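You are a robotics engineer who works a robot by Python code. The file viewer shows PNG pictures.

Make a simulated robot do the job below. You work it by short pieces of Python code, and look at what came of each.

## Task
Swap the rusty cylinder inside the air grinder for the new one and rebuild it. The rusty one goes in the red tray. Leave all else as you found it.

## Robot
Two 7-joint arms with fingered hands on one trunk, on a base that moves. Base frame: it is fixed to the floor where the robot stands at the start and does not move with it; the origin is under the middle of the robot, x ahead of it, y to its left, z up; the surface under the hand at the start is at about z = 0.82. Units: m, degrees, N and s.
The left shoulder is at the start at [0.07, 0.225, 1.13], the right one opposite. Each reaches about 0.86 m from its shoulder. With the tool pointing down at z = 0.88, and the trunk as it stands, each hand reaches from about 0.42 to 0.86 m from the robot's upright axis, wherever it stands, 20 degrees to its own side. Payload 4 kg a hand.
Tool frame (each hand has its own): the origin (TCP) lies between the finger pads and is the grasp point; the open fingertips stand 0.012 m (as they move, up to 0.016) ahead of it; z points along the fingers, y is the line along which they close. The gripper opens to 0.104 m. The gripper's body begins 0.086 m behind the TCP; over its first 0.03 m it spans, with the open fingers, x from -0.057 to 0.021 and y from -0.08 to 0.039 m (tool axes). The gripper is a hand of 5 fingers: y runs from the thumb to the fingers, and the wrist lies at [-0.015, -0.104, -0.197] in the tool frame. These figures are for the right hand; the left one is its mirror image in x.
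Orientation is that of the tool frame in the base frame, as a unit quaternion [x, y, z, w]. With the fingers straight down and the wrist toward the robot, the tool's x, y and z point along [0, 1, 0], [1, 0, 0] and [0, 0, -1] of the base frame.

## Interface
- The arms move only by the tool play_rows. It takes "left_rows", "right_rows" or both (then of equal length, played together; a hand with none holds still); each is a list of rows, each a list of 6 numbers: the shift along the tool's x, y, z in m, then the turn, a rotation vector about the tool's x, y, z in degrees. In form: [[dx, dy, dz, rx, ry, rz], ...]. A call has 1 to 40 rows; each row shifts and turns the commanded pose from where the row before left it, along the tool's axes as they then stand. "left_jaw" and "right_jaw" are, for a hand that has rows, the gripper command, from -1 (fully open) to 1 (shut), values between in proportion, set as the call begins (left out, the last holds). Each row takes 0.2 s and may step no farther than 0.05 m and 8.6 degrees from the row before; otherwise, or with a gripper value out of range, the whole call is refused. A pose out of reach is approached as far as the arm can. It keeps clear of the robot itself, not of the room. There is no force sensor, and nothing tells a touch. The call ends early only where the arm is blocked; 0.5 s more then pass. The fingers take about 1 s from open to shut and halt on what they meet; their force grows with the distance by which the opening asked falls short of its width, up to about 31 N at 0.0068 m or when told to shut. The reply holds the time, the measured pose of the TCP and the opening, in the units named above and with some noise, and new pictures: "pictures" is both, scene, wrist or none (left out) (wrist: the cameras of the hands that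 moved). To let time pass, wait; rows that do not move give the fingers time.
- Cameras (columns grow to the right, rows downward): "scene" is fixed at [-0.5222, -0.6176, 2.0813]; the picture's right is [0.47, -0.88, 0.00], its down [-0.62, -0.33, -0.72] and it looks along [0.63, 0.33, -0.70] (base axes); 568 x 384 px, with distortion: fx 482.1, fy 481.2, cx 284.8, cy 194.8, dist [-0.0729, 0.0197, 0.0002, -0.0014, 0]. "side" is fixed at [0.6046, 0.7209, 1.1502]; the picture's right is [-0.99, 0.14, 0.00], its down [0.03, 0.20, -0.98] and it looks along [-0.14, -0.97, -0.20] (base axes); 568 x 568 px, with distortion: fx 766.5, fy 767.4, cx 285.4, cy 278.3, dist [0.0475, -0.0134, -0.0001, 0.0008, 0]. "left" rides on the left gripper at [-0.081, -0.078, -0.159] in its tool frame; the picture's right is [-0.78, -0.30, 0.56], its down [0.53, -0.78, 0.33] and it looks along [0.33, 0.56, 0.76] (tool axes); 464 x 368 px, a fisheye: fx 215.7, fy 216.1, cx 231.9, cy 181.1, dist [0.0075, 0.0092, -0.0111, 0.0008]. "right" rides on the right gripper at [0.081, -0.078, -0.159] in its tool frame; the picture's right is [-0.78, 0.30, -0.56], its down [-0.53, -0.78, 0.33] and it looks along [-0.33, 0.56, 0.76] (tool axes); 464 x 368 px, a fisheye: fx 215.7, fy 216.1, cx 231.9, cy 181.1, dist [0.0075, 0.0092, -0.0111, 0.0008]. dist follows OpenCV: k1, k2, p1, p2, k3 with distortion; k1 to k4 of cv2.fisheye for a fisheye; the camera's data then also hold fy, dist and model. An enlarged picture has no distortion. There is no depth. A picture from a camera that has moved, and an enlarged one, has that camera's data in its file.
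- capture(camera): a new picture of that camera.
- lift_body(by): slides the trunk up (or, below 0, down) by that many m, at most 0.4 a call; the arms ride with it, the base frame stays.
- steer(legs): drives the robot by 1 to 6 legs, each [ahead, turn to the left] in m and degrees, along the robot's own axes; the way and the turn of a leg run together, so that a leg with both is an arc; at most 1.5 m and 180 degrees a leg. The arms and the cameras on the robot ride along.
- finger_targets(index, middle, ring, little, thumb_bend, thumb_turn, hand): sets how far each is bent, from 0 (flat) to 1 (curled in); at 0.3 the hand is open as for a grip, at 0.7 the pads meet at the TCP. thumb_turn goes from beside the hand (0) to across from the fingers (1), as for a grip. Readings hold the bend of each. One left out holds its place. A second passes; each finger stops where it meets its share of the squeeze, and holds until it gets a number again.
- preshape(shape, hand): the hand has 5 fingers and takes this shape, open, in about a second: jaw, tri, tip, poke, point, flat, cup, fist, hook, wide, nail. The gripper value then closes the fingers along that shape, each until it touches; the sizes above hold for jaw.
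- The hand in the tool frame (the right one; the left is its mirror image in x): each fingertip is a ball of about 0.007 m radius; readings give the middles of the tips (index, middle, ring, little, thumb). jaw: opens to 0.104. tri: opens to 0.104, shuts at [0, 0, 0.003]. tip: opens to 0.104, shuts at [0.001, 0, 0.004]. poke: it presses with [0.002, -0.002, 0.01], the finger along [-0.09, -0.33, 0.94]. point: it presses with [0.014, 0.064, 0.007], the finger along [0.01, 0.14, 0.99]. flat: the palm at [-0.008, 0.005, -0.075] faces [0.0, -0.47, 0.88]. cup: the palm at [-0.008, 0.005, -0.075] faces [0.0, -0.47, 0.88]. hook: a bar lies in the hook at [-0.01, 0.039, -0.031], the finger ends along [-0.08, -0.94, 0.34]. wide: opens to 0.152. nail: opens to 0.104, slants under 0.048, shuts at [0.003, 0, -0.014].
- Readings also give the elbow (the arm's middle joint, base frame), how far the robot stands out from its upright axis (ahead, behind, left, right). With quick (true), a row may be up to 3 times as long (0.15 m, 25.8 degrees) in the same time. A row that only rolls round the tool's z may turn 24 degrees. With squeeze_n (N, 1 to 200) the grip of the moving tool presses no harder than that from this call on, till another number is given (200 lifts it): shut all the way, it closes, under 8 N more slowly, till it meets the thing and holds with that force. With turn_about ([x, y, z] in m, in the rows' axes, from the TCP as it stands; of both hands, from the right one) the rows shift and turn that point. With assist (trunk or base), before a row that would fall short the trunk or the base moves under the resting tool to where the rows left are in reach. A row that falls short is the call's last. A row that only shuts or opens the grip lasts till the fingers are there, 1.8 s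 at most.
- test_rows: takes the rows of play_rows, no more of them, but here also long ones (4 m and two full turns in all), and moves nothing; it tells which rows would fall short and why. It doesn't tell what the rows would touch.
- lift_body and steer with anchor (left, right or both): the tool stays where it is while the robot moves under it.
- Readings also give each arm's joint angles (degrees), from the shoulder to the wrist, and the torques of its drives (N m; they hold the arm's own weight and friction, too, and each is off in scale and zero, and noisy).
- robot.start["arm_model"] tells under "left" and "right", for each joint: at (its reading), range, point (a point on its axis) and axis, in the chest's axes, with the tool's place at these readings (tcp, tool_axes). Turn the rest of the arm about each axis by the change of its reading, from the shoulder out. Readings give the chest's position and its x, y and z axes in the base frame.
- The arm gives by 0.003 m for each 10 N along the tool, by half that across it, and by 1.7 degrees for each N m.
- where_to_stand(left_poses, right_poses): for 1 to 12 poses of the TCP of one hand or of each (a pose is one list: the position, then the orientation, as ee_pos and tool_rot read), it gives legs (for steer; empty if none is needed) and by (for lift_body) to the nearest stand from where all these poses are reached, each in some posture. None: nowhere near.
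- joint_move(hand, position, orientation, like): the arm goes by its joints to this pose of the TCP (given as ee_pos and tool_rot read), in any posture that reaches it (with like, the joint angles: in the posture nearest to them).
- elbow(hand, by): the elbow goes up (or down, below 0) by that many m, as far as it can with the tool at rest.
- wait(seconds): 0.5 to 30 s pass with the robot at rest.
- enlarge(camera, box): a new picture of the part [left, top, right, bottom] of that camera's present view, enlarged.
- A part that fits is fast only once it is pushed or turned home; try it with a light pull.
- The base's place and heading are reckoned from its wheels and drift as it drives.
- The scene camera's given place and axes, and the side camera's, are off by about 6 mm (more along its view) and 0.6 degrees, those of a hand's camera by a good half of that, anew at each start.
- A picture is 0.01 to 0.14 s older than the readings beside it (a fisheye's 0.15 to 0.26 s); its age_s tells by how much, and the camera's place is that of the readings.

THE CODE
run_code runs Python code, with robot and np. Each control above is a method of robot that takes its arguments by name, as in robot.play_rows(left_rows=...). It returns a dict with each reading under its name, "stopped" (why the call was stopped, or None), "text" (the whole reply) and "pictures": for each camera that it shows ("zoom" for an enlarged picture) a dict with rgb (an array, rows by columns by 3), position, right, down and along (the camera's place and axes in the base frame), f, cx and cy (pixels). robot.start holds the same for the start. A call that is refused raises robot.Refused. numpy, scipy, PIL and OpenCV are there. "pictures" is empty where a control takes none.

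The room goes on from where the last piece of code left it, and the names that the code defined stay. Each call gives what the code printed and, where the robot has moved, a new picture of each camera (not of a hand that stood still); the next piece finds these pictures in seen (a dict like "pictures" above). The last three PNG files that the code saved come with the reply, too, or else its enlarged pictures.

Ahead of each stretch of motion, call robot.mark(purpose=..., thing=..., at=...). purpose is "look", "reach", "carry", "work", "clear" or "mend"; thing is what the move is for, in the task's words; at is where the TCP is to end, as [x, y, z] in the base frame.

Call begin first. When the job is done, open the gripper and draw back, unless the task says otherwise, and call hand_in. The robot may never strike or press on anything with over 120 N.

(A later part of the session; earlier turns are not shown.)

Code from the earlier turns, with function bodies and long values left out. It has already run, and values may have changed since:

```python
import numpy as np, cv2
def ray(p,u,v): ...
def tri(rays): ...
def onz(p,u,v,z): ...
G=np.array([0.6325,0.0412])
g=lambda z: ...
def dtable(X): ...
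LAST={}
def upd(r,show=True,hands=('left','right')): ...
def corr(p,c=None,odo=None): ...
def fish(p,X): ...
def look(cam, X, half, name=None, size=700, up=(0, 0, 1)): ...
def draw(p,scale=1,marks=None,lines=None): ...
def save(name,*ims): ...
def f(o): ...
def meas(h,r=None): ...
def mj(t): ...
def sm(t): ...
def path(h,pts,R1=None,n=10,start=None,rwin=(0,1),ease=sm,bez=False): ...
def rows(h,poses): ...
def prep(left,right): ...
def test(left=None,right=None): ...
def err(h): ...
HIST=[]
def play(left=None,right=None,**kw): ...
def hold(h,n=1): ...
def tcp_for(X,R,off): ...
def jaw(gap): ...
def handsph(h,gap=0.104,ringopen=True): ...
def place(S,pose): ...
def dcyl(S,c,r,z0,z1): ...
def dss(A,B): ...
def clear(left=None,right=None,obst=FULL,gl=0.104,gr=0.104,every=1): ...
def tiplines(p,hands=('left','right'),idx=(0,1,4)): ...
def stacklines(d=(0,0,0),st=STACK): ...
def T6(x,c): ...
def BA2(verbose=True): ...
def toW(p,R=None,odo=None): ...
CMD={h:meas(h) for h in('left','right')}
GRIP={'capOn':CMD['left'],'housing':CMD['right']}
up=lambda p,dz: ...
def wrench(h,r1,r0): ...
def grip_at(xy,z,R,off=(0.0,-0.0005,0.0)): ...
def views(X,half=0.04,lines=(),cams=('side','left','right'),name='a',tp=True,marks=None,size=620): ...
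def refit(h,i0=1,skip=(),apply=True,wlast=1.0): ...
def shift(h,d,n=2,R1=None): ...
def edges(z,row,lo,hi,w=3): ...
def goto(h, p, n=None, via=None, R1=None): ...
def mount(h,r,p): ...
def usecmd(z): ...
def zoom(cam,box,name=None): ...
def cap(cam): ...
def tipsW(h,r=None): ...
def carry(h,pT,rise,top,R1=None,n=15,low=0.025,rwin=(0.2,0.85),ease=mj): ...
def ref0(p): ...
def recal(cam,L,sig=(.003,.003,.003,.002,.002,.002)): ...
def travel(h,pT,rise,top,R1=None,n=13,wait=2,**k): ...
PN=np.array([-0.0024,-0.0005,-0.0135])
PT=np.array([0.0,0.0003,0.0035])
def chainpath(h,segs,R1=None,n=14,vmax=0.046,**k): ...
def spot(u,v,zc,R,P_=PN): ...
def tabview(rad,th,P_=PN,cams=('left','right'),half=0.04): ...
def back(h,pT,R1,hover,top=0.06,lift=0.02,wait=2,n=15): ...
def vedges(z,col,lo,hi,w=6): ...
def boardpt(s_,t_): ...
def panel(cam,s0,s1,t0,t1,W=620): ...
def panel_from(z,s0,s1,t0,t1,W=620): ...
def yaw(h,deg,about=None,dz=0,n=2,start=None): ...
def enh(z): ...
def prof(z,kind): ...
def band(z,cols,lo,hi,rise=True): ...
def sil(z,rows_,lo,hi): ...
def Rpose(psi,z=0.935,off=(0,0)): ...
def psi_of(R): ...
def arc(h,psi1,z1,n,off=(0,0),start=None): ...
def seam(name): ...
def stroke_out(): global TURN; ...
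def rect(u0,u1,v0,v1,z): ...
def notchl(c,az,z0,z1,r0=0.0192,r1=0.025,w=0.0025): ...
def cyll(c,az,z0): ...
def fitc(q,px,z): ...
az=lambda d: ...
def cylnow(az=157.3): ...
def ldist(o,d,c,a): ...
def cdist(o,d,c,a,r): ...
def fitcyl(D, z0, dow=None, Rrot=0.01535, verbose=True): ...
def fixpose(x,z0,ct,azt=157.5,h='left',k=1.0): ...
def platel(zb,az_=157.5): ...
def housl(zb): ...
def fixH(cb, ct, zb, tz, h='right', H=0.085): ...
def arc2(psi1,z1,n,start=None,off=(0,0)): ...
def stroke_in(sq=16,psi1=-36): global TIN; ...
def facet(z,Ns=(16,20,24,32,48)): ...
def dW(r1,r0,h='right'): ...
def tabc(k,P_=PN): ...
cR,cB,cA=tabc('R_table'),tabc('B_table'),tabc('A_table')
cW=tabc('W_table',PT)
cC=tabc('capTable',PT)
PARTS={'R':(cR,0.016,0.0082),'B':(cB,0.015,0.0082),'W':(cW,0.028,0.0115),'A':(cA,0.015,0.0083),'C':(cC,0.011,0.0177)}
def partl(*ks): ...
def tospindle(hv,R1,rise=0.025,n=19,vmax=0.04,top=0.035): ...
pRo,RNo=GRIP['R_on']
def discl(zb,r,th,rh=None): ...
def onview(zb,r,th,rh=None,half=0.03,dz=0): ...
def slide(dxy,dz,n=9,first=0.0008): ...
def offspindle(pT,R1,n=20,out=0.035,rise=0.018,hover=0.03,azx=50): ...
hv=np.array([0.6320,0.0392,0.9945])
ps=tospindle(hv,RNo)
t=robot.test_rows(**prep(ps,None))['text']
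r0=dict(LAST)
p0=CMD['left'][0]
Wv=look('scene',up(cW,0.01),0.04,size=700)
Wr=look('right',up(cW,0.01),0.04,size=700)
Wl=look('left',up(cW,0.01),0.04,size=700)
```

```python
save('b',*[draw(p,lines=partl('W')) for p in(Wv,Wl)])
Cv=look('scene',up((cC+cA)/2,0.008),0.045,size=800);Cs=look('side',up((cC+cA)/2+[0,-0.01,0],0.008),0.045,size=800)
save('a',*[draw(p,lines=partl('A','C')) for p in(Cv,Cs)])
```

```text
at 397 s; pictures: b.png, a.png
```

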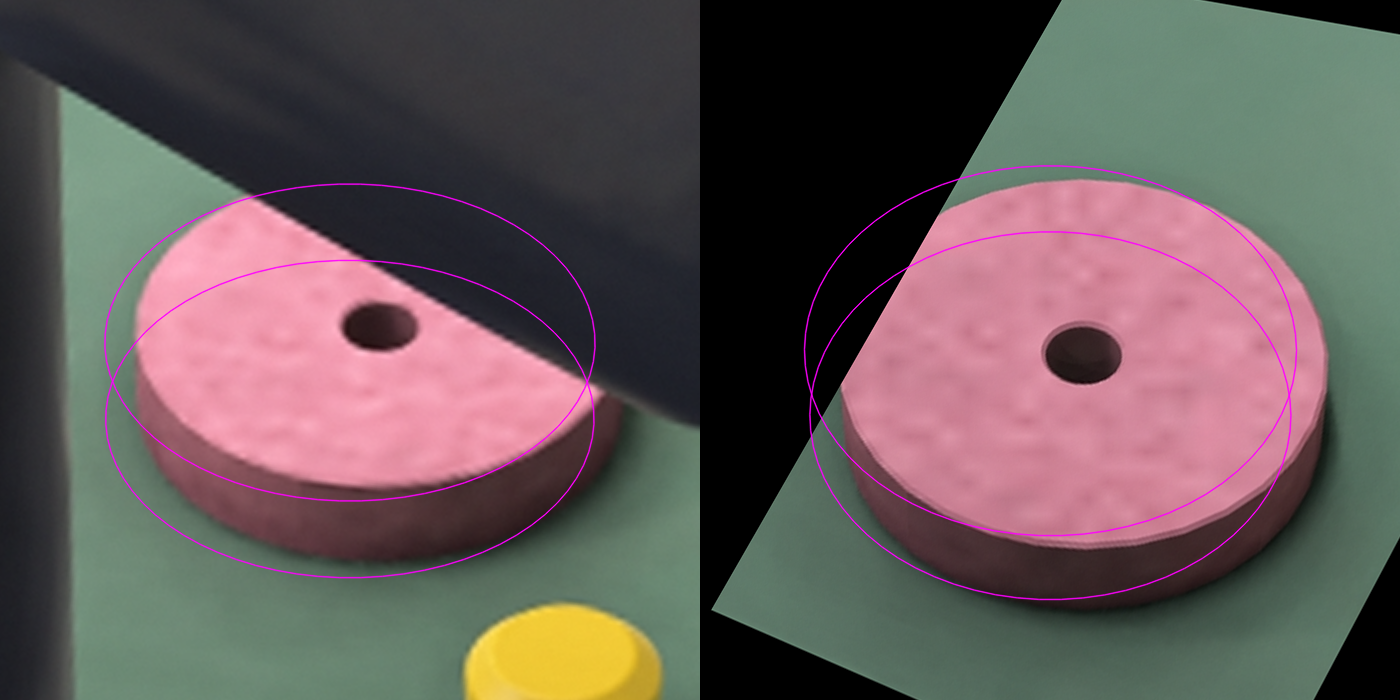

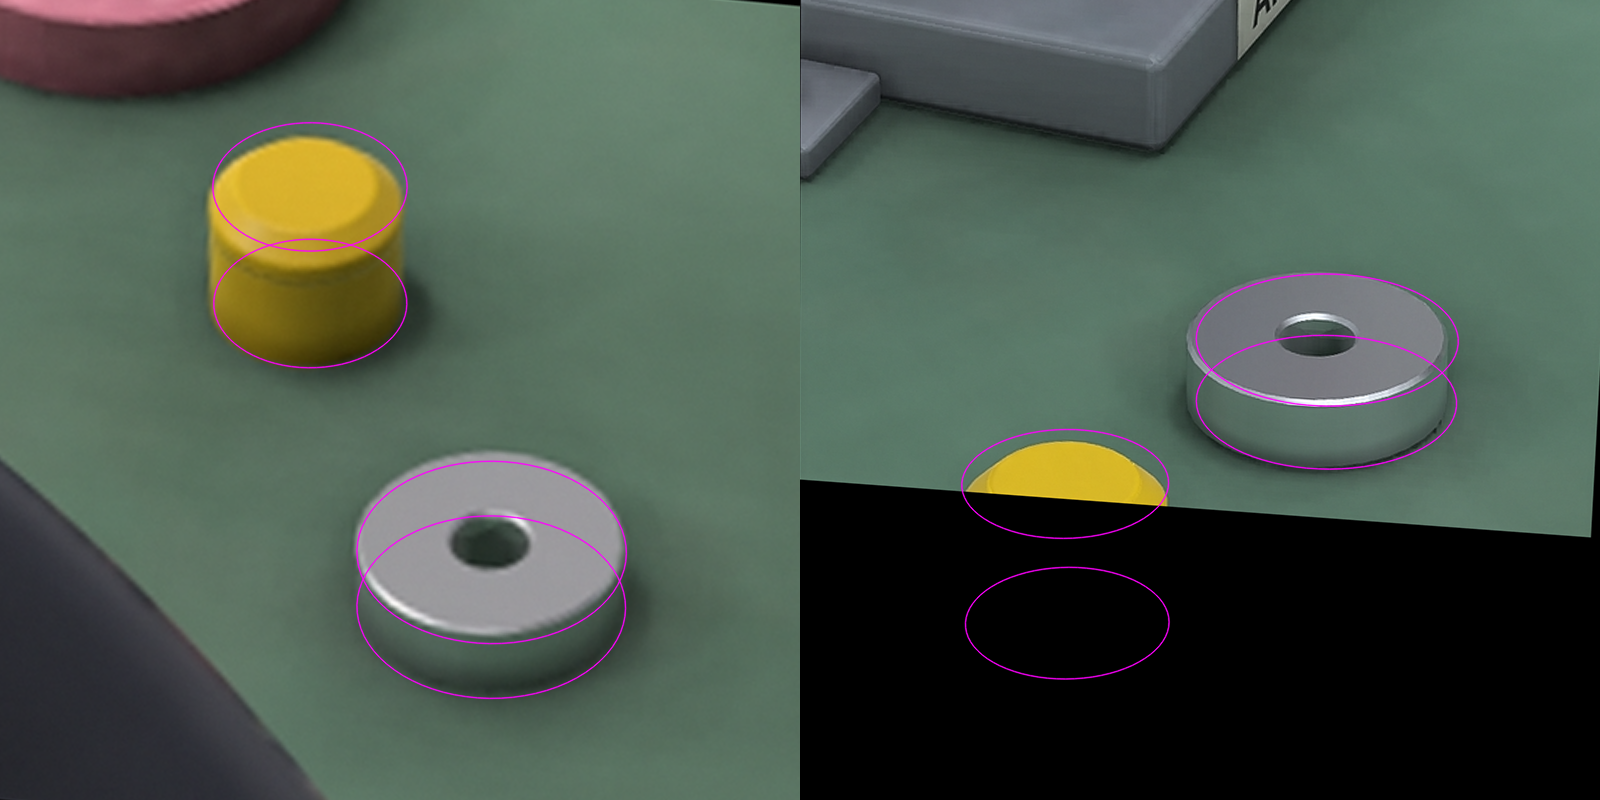

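```python
w1=onz(corr(Wv),380,326,0.8323);w2=onz(corr(Wl),383,352,0.8323);print(w1,w2,tri([ray(corr(Wv),380,326),ray(corr(Wl),383,352)]))
a1=onz(corr(Cv),490,540,0.8291);a2=onz(corr(Cs),1317-800,334,0.8291);print(a1,a2)
c1=onz(corr(Cv),308,185,0.8385);print(c1)
cW=np.array([*(0.65*w1[:2]+0.35*w2[:2]),0.8208]);cA=np.array([*(a1[:2]+a2[:2])/2,0.8208]);cC=np.array([c1[0],c1[1],0.8208])
PARTS.update(W=(cW,0.028,0.0115),A=(cA,0.015,0.0083),C=(cC,0.011,0.0177))
GRIP['B_on2']=CMD['left']
RW_=GRIP['W_table'][1];pW=tcp_for(cW,RW_,PT);pW[2]=0.8315;pW+=[-0.0006,-0.0006,0];print(pW)
p0=CMD['left'][0];e=np.array([np.cos(np.radians(50)),np.sin(np.radians(50)),0]);a=p0+0.035*e+[0,0,0.012];hvW=up(pW,0.05)
ps=chainpath('left',[[p0+0.004*e+[0,0,0.008],a],[a+0.04*e+[0,0,0.004],up(hvW,0.06),hvW]],RW_,n=14,ease=mj,rwin=(0.35,0.95),vmax=0.045)
t=robot.test_rows(**prep(ps,None))['text'];assert t.startswith('every row'),t
robot.mark(purpose='clear',thing='lower flange',at=[float(v) for v in p0])
play(left=hold('left',1),left_jaw=jaw(0.040))
robot.mark(purpose='reach',thing='grinding wheel',at=[float(v) for v in pW])
play(left=ps)
upd(robot.preshape(shape='tri',hand='left'),False)
play(left=path('left',[pW],n=7,ease=mj),left_jaw=jaw(0.071))
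views(up(cW,0.006),0.055,partl('W'),cams=('left','right'),name='a',size=800)
views(g(0.958),0.04,discl(0.9543,0.015,0.0082),cams=('scene','right'),name='b',tp=False)
```

```text
[0.6571 0.2745 0.8323] [0.6555 0.2726 0.8323] (array([0.6552, 0.2726, 0.8337]), [0.0008034627724928829, 0.0008034627724925348])
[0.5913 0.1741 0.8291] [0.591  0.1719 0.8291]
[0.6191 0.2195 0.8385]
[0.6557 0.2735 0.8315]
left at [0.6349 0.0417 0.9464] err [1.8 1.1 0.4] [-0.36 -0.06 -0.2 ] gap 0.0401 
   q [85.6, 65.3, -86.5, 121.5, 75.6, -54.1, 37.3] elbow [0.4635, 0.435, 1.1367] 
   tq [17.92, -0.76, 5.0, -1.15, -0.38, 0.71, 0.19] 
   tips [[-0.0021, 0.0272, -0.0135], [0.0081, -0.003, -0.0479], [0.0251, -0.0056, -0.0561], [0.0361, -0.0085, -0.0633], [-0.0014, -0.0273, -0.0148]]
t 398.8 chest z 1.1458
["left joints allow a turn about the tool's z of: [200.0, -140.0]"]
left at [0.6582 0.275  0.8804] err [ 2.5  1.6 -1.1] [-0.24 -0.   -0.25] gap 0.04 
   q [73.8, 92.2, -86.7, 111.7, 91.9, -41.2, -9.7] elbow [0.3253, 0.508, 1.1439] 
   tq [10.95, 3.21, 4.89, -1.12, -0.09, 0.71, 0.23] 
   tips [[-0.0021, 0.0272, -0.0135], [0.0081, -0.003, -0.0479], [0.025, -0.0072, -0.0552], [0.0366, -0.0094, -0.0614], [-0.0014, -0.0273, -0.0148]]
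t 402.0 chest z 1.1458
["left joints allow a turn about the tool's z of: [170.0, -160.0]"]
left at [0.6571 0.2752 0.832 ] err [1.4 1.7 0.5] [-0.34 -0.05 -0.25] gap 0.0704 
   q [68.7, 90.0, -90.3, 109.3, 89.2, -32.9, -10.1] elbow [0.3364, 0.5029, 1.1401] 
   tq [10.13, 5.64, 4.26, -0.13, -0.08, 0.61, 0.2] 
   tips [[-0.008, 0.0428, 0.0047], [0.009, 0.0424, 0.0044], [0.0255, -0.0076, -0.055], [0.0355, -0.0082, -0.0615], [-0.0004, -0.0428, 0.003]]
t 404.7 chest z 1.1459
["left joints allow a turn about the tool's z of: [170.0, 0.0]"]
at 405 s; pictures: scene, left, side, a.png, b.png
```

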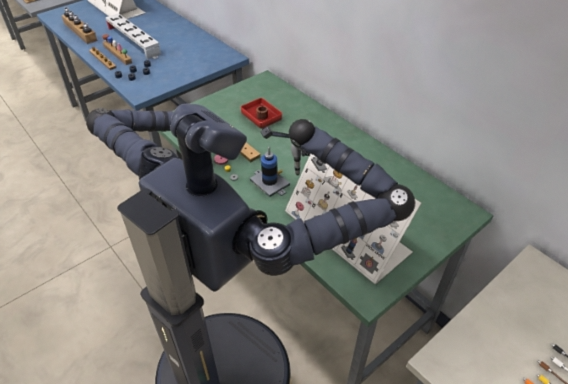

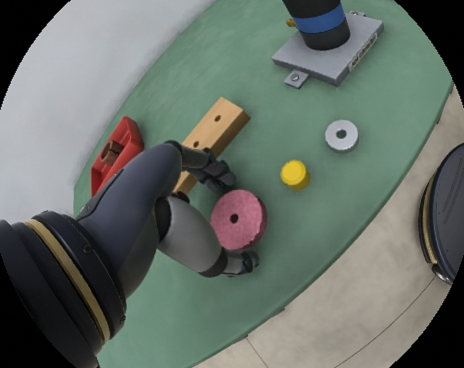

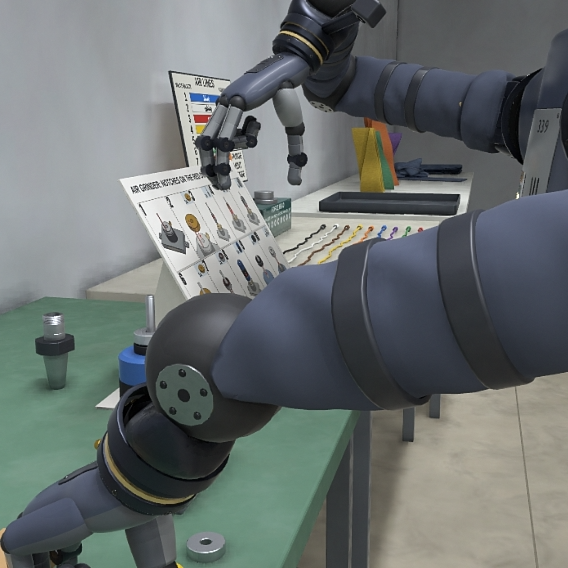

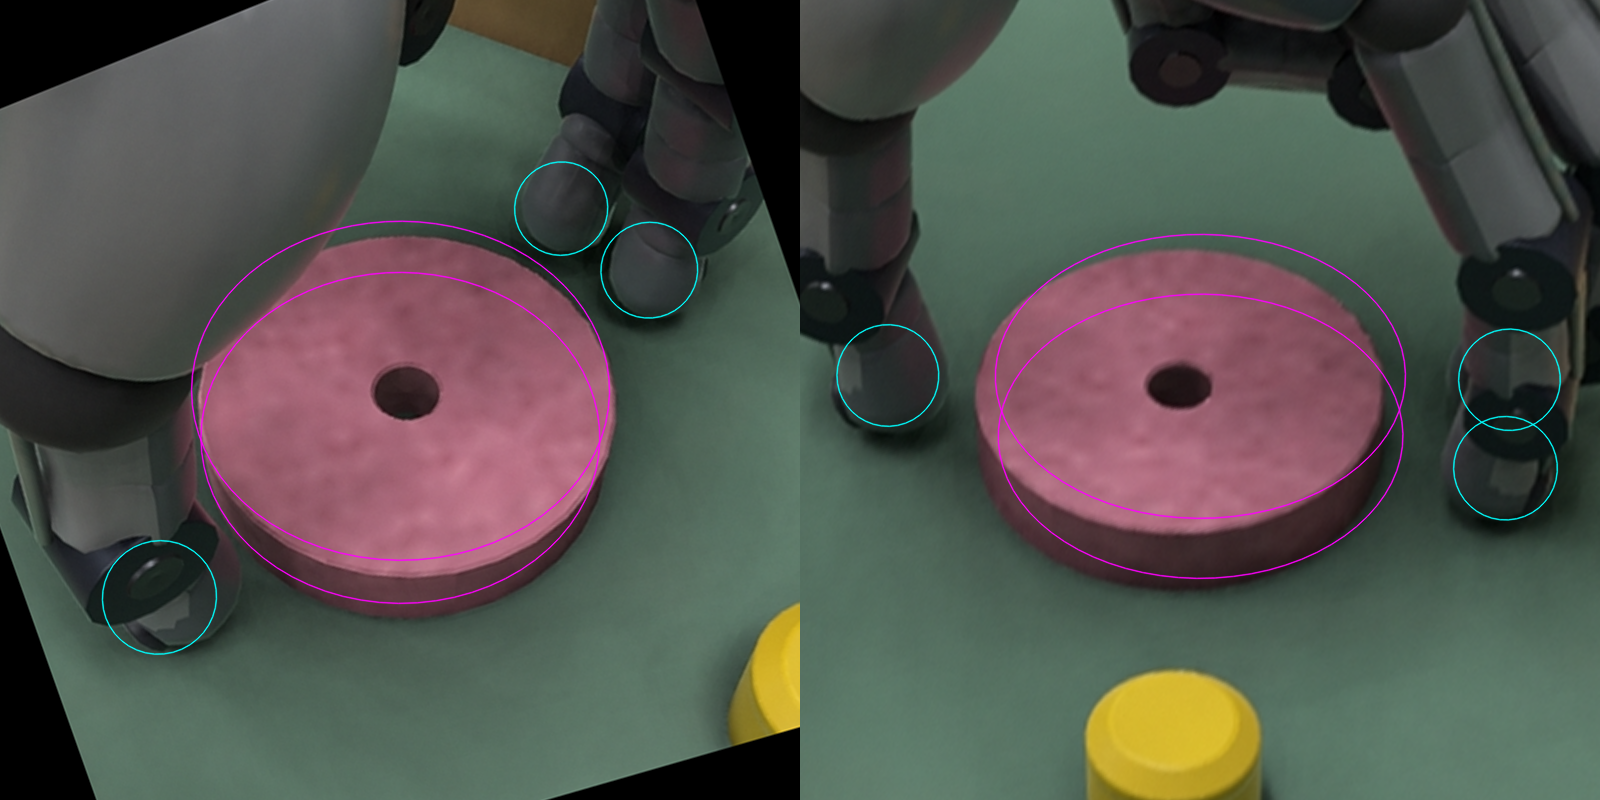

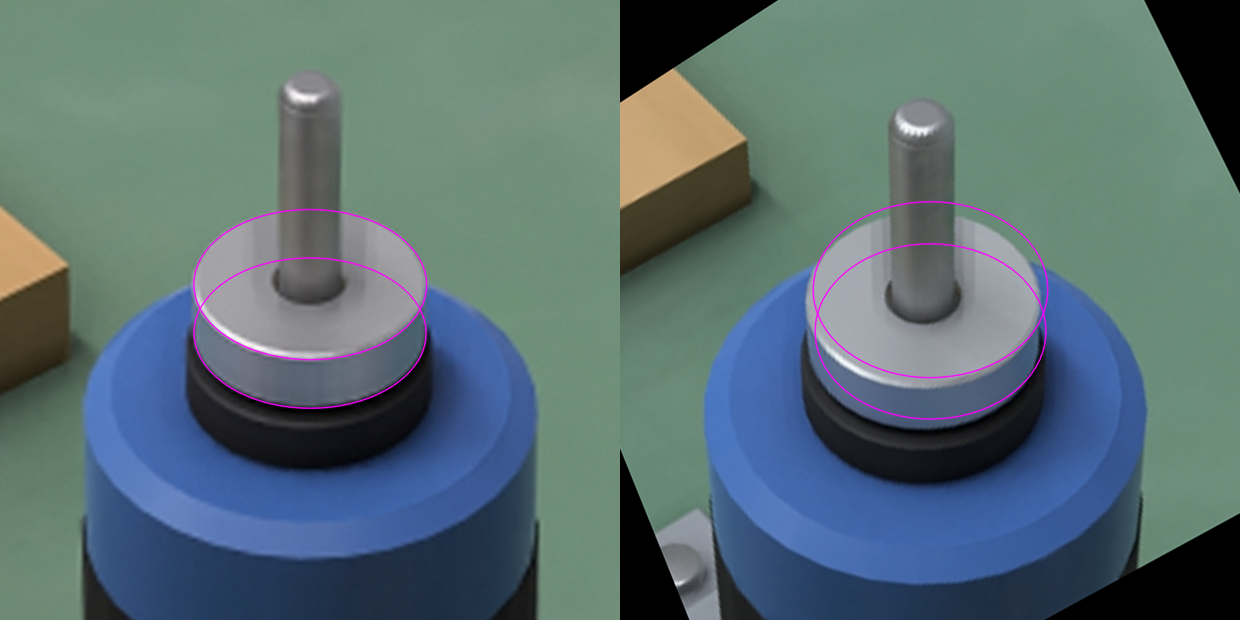

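```python
play(left=shift('left',[-0.0009,0.0002,0],1),left_jaw=1,squeeze_n=13)
GRIP['W_pick']=CMD['left']
views(up(cW,0.006),0.05,partl('W'),cams=('left','right'),name='a',size=700)
```

```text
left at [0.6567 0.2756 0.8316] err [1.9 1.9 0.1] [-0.24 -0.   -0.25] gap 0.0536 
   q [68.7, 90.1, -90.3, 109.2, 89.4, -33.0, -10.3] elbow [0.338, 0.5062, 1.1387] 
   tq [10.76, 4.4, 4.22, -1.04, -0.12, 0.44, 0.14] 
   tips [[-0.0075, 0.033, 0.0039], [0.008, 0.0342, 0.003], [0.0255, -0.0076, -0.055], [0.0355, -0.0082, -0.0615], [0.0007, -0.0346, 0.0022]]
t 405.6 chest z 1.1458
["left joints allow a turn about the tool's z of: [170.0, 0.0]"]
at 406 s; pictures: scene, left, side, a.png
```

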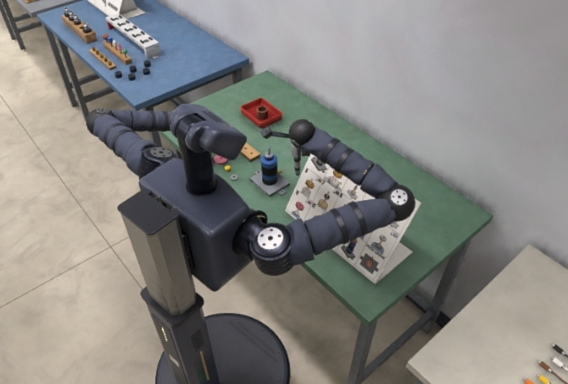

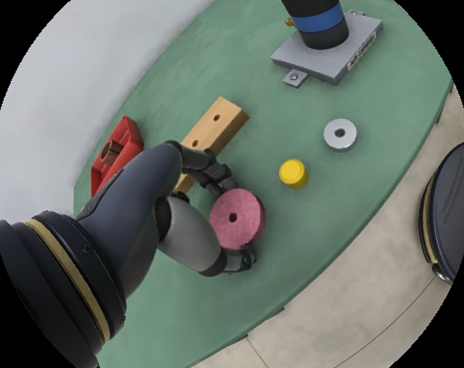

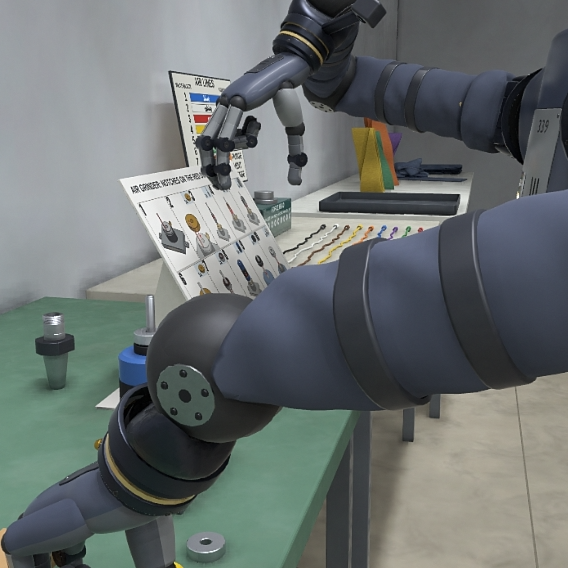

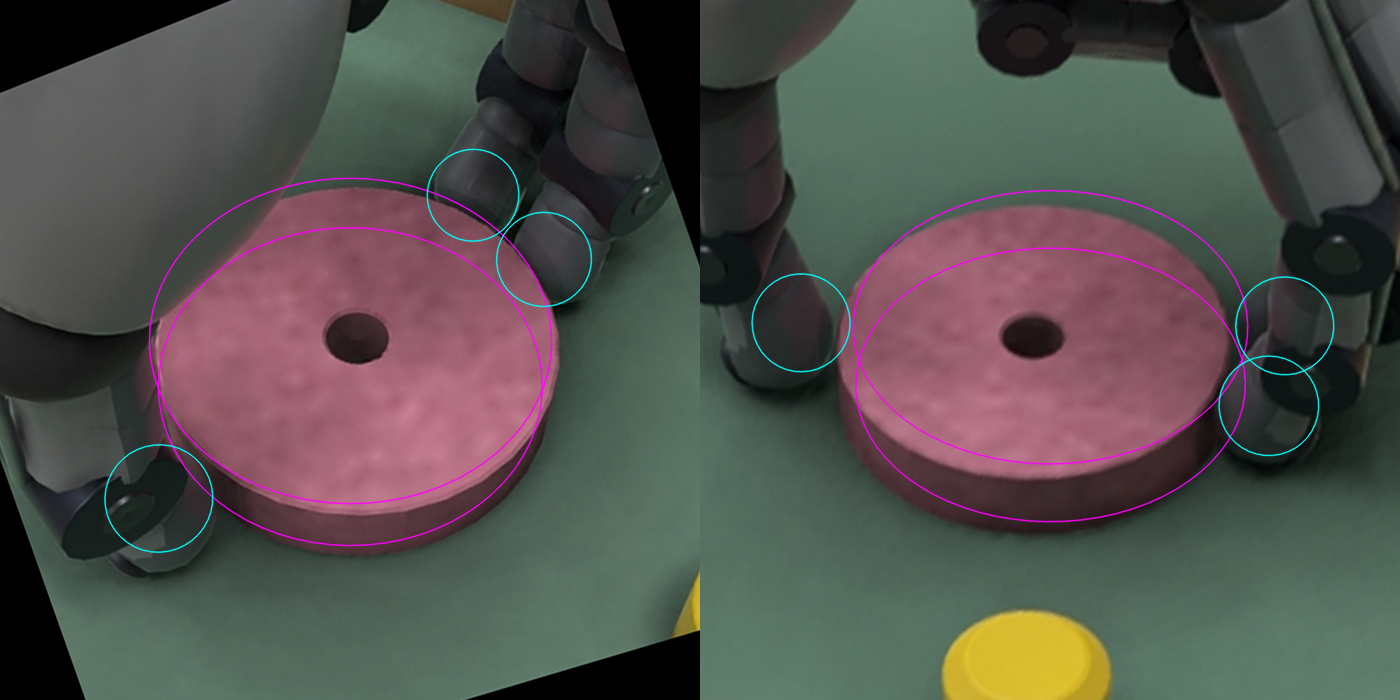

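```python
r=robot.capture(camera='left');print({k:v for k,v in r.items() if k in('time_s','left_finger_gap','left_fingertips','left_bend')})
print([ (round(l['time_s'],1),l['left_finger_gap'],l['left_fingertips'][0],l['left_fingertips'][4]) for c_,l in HIST if l['left_shape']=='tri' and l['time_s']<62 and l['time_s']>40])
```

```text
{}
[(51.6, 0.059, [-0.0091, 0.0382, 0.0042], [-0.0005, -0.0355, 0.0038]), (52.2, 0.0641, [-0.0088, 0.0402, 0.0041], [0.0001, -0.0404, 0.0034]), (53.7, 0.0472, [-0.0093, 0.0312, 0.0043], [0.0008, -0.0324, 0.0034]), (54.6, 0.0468, [-0.0093, 0.0312, 0.0043], [0.0008, -0.0324, 0.0034]), (58.4, 0.0467, [-0.0093, 0.0312, 0.0043], [0.0008, -0.0324, 0.0034])]
at 406 s; pictures: none, as the robot has not moved
```

```python
play(left=hold('left',1),left_jaw=1,squeeze_n=14)
assert LAST['left_finger_gap']<0.0495
hv=np.array([0.6312,0.0398,1.000+0.0107+0.0005])
ps=tospindle(hv,RW_,n=18)
print(np.round([p for p,R in ps[-7:]],4))
t=robot.test_rows(**prep(ps,None))['text'];assert t.startswith('every row'),t
robot.mark(purpose='carry',thing='grinding wheel',at=[0.6312,0.0398,0.9735])
play(left=ps)
onview(1.000,0.028,0.0115,0.0046,half=0.04)
```

```text
left at [0.6563 0.276  0.8317] err [1.5 2.3 0.2] [-0.13  0.04 -0.15] gap 0.0489 
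   q [68.7, 90.1, -90.3, 109.2, 89.5, -33.1, -10.3] elbow [0.338, 0.5062, 1.1387] 
   tq [10.82, 4.02, 4.29, -0.78, -0.08, 0.63, 0.15] 
   tips [[-0.0099, 0.0306, 0.0037], [0.0092, 0.0306, 0.0037], [0.0245, -0.0075, -0.0578], [0.0359, -0.0071, -0.0661], [-0.0008, -0.0328, 0.004]]
t 406.3 chest z 1.1458
["left joints allow a turn about the tool's z of: [170.0, 0.0]"]
[[0.638  0.1073 1.0279]
 [0.6353 0.0803 1.03  ]
 [0.6332 0.0593 1.0277]
 [0.6318 0.0458 1.022 ]
 [0.6313 0.0405 1.0153]
 [0.6312 0.0398 1.0118]
 [0.6312 0.0398 1.0112]]
left at [0.6321 0.0411 1.0107] err [ 0.9  1.3 -0.5] [-0.24 -0.   -0.25] gap 0.0475 
   q [91.7, 61.1, -80.0, 124.3, 74.5, -69.6, 39.8] elbow [0.4794, 0.4188, 1.1583] 
   tq [18.74, -1.25, 5.1, -2.3, -0.65, 0.65, 0.15] 
   tips [[-0.0099, 0.0306, 0.0037], [0.0092, 0.0306, 0.0037], [0.0245, -0.0045, -0.0653], [0.0374, -0.005, -0.0716], [-0.0008, -0.0328, 0.004]]
t 410.2 chest z 1.148
["left joints allow a turn about the tool's z of: [200.0, -150.0]"]
at 410 s; pictures: scene, left, side, a.png, b.png
```

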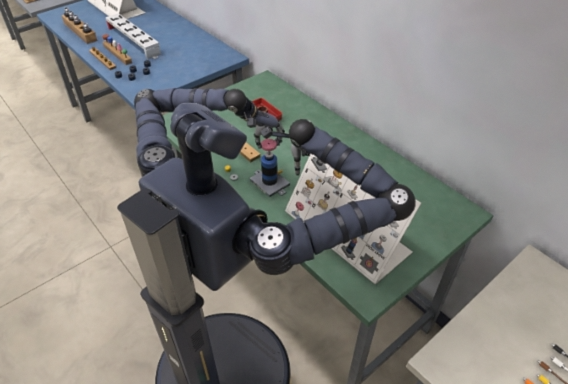

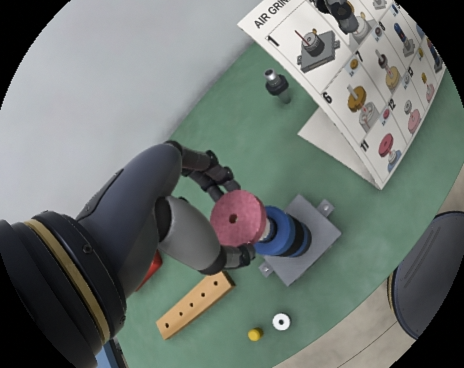

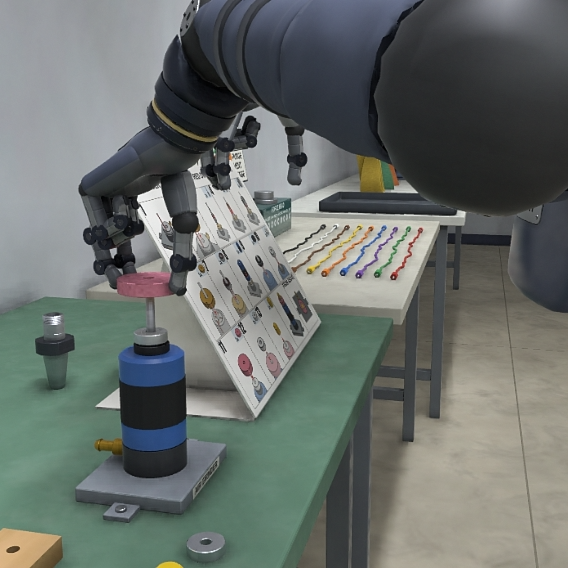

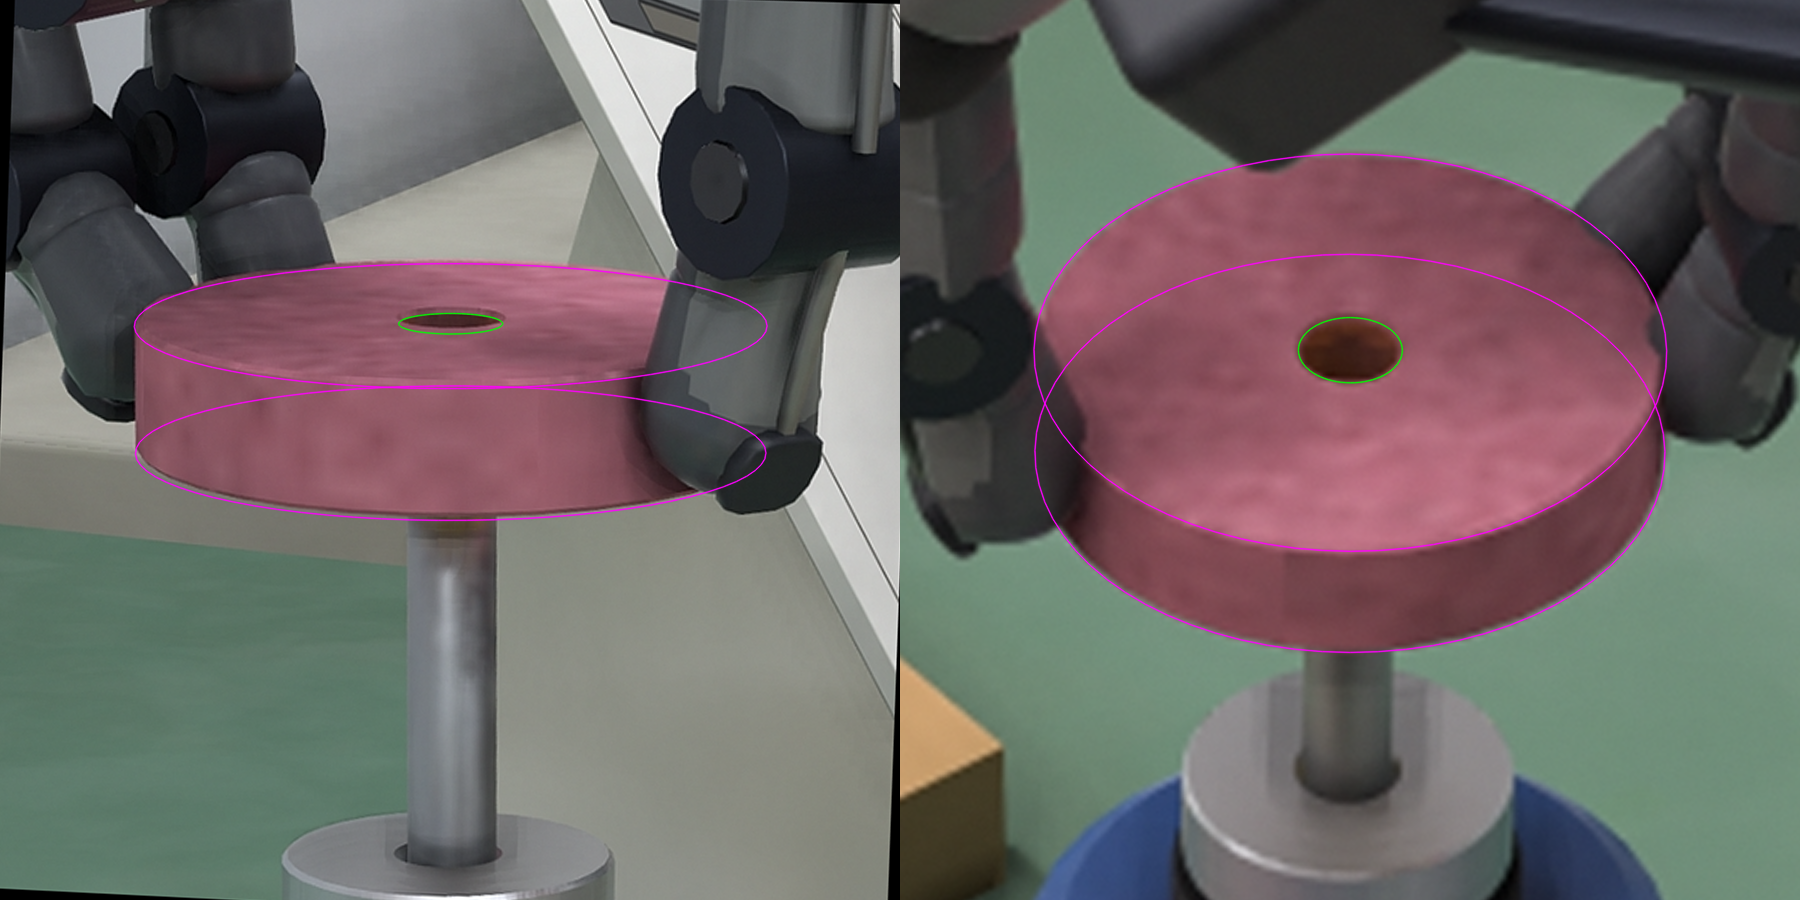

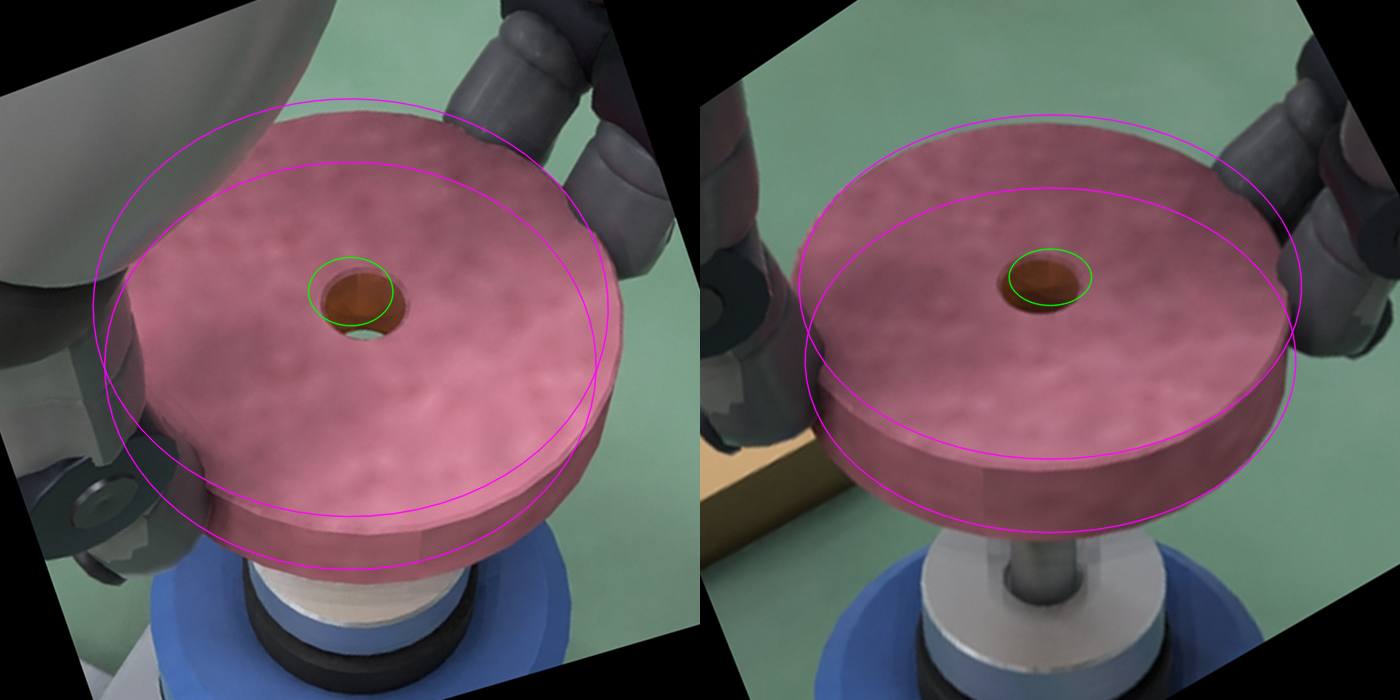

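```python
r0=dict(LAST);p0=CMD['left'][0]
play(left=path('left',[p0+[0,0.0001,-0.0377]],n=9,ease=mj));print(wrench('left',LAST,r0))
views(g(0.968),0.04,discl(0.9630,0.028,0.0115,0.0046),cams=('side','scene'),name='a',tp=False,size=800)
```

```text
left at [0.6312 0.0426 0.975 ] err [-0.   2.7  1.5] [-0.24 -0.   -0.25] gap 0.0477 
   q [87.0, 61.8, -82.0, 125.3, 68.7, -66.0, 41.2] elbow [0.4762, 0.4204, 1.1412] 
   tq [17.67, -1.58, 4.88, -2.03, -0.76, 0.65, 0.14] 
   tips [[-0.0088, 0.0308, 0.004], [0.0092, 0.0306, 0.0037], [0.0246, -0.0036, -0.0652], [0.0374, -0.005, -0.0716], [-0.0001, -0.0315, 0.0032]]
t 412.4 chest z 1.148
["left joints allow a turn about the tool's z of: [200.0, -130.0]"]
(array([-0.7, -0.9, -2. ]), array([ 0.03, -0.38,  0.16]))
at 412 s; pictures: scene, left, side, a.png
```

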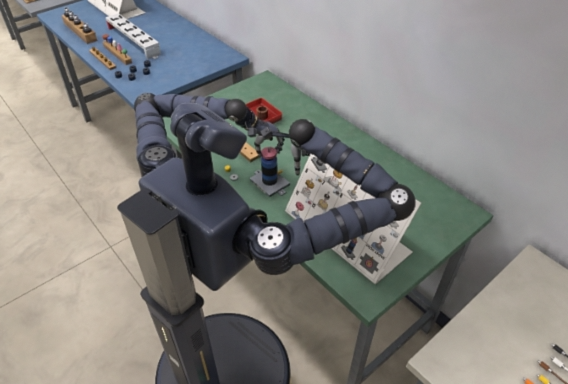

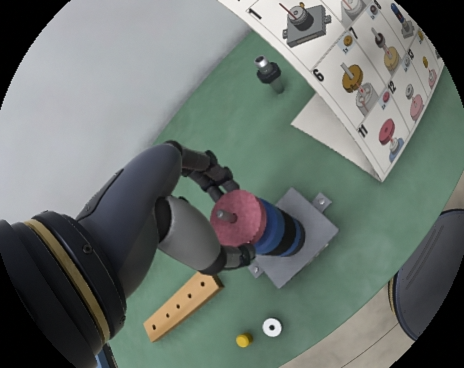

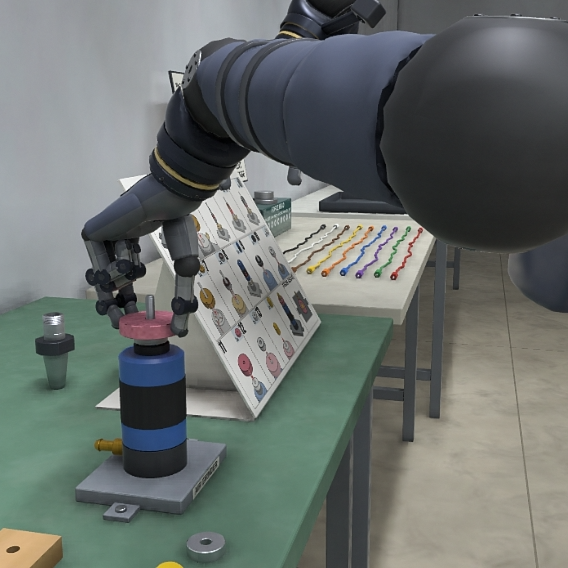

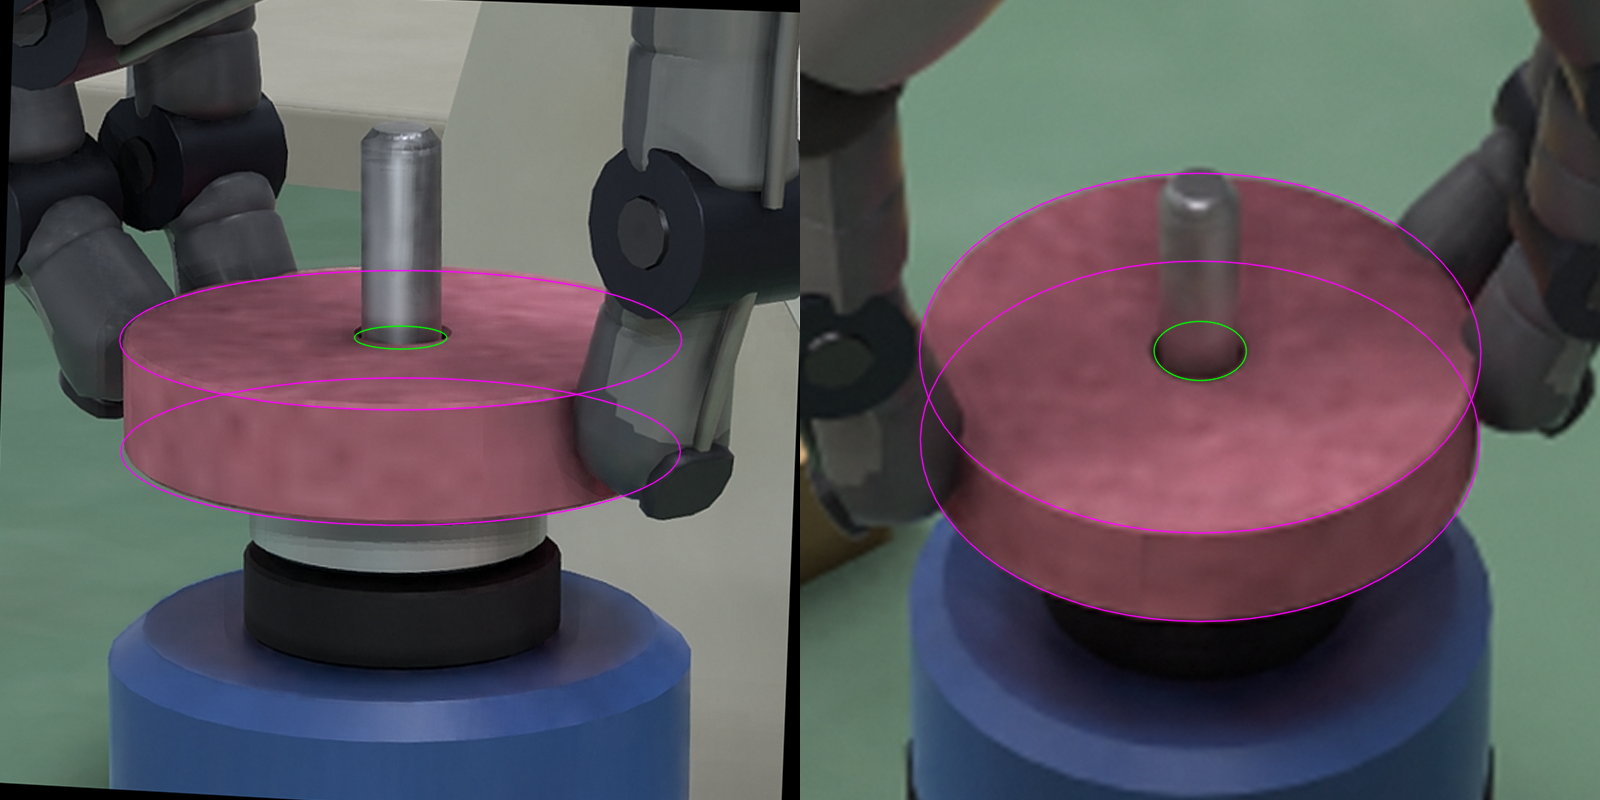

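```python
GRIP['W_on2']=CMD['left']
RA=GRIP['A_table'][1];pA=tcp_for(cA,RA,PN);pA[2]=0.8143;pA+=[-0.0008,-0.0012,0];print(pA,GRIP['A_table'][0])
p0=CMD['left'][0];hvA=up(pA,0.05);a=p0+0.012*e+[0,0,0.024]
ps=chainpath('left',[[up(p0,0.014),a],[a+0.02*e+[0,0,0.018],p0+[0,0.10,0.045],up(hvA,0.10),hvA]],RA,n=13,ease=mj,vmax=0.045)
OB7=[(G,0.03,0.82,0.945),(G,0.028,0.96,0.975),(G,0.004,0.94,0.997)]
print([round(min(dcyl(place(handsph('left',0.071),q),*o) for o in OB7)*1000) for q in ps])
t=robot.test_rows(**prep(ps,None))['text'];assert t.startswith('every row'),t
assert min(min(dcyl(place(handsph('left',0.071),q),*o) for o in OB7) for q in ps)>0.004
robot.mark(purpose='clear',thing='grinding wheel',at=[float(v) for v in p0])
play(left=hold('left',1),left_jaw=jaw(0.071))
robot.mark(purpose='reach',thing='top flange',at=[float(v) for v in pA])
play(left=ps)
upd(robot.preshape(shape='nail',hand='left'),False)
play(left=path('left',[pA],n=8,ease=mj),left_jaw=jaw(0.039))
views(up(cA,0.004),0.04,partl('A'),cams=('left','side'),name='a',size=800)
views(g(0.968),0.045,discl(0.9633,0.028,0.0115),cams=('scene','side'),name='b',tp=False)
```

```text
[0.5923 0.1734 0.8143] [0.5918 0.1744 0.8148]
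[7, 8, 14, 23, 23, 25, 37, 42, 47, 49, 50, 50, 50]
left at [0.6312 0.0426 0.9749] err [-0.   2.7  1.4] [-0.24 -0.   -0.25] gap 0.0717 
   q [87.0, 61.7, -81.9, 125.3, 68.7, -66.0, 41.2] elbow [0.4762, 0.4204, 1.1412] 
   tq [18.4, -0.81, 4.72, -1.67, -0.63, 0.6, 0.17] 
   tips [[-0.0095, 0.0413, 0.0039], [0.0078, 0.0428, 0.0032], [0.0245, -0.0066, -0.0564], [0.0363, -0.0083, -0.0621], [-0.0005, -0.0445, 0.0035]]
t 413.9 chest z 1.148
["left joints allow a turn about the tool's z of: [200.0, -130.0]"]
left at [0.5945 0.1748 0.8641] err [ 2.2  1.5 -0.2] [-0.11 -0.02  0.02] gap 0.0718 
   q [69.9, 87.8, -88.1, 130.5, 61.6, -42.4, 26.1] elbow [0.3493, 0.5008, 1.1398] 
   tq [10.92, 3.24, 4.32, 0.07, -0.45, 0.66, 0.21] 
   tips [[-0.0095, 0.0413, 0.0039], [0.0078, 0.0428, 0.0032], [0.025, -0.0065, -0.0547], [0.0363, -0.0083, -0.0621], [-0.0005, -0.0445, 0.0035]]
t 416.9 chest z 1.148
["left joints allow a turn about the tool's z of: [200.0, -130.0]"]
left at [0.5944 0.1744 0.8145] err [2.1 1.  0.2] [-0.11 -0.02  0.02] gap 0.0387 
   q [63.8, 84.7, -91.5, 126.9, 50.9, -36.2, 31.8] elbow [0.36, 0.4955, 1.1236] 
   tq [10.95, 4.91, 3.93, 1.27, -0.44, 0.64, 0.21] 
   tips [[-0.0005, 0.0251, -0.0135], [0.01, -0.0042, -0.0476], [0.025, -0.0065, -0.0547], [0.0367, -0.0081, -0.0617], [-0.0011, -0.0272, -0.0151]]
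t 421.1 chest z 1.1481
["left joints allow a turn about the tool's z of: [200.0, -130.0]"]
at 421 s; pictures: scene, left, side, a.png, b.png
```

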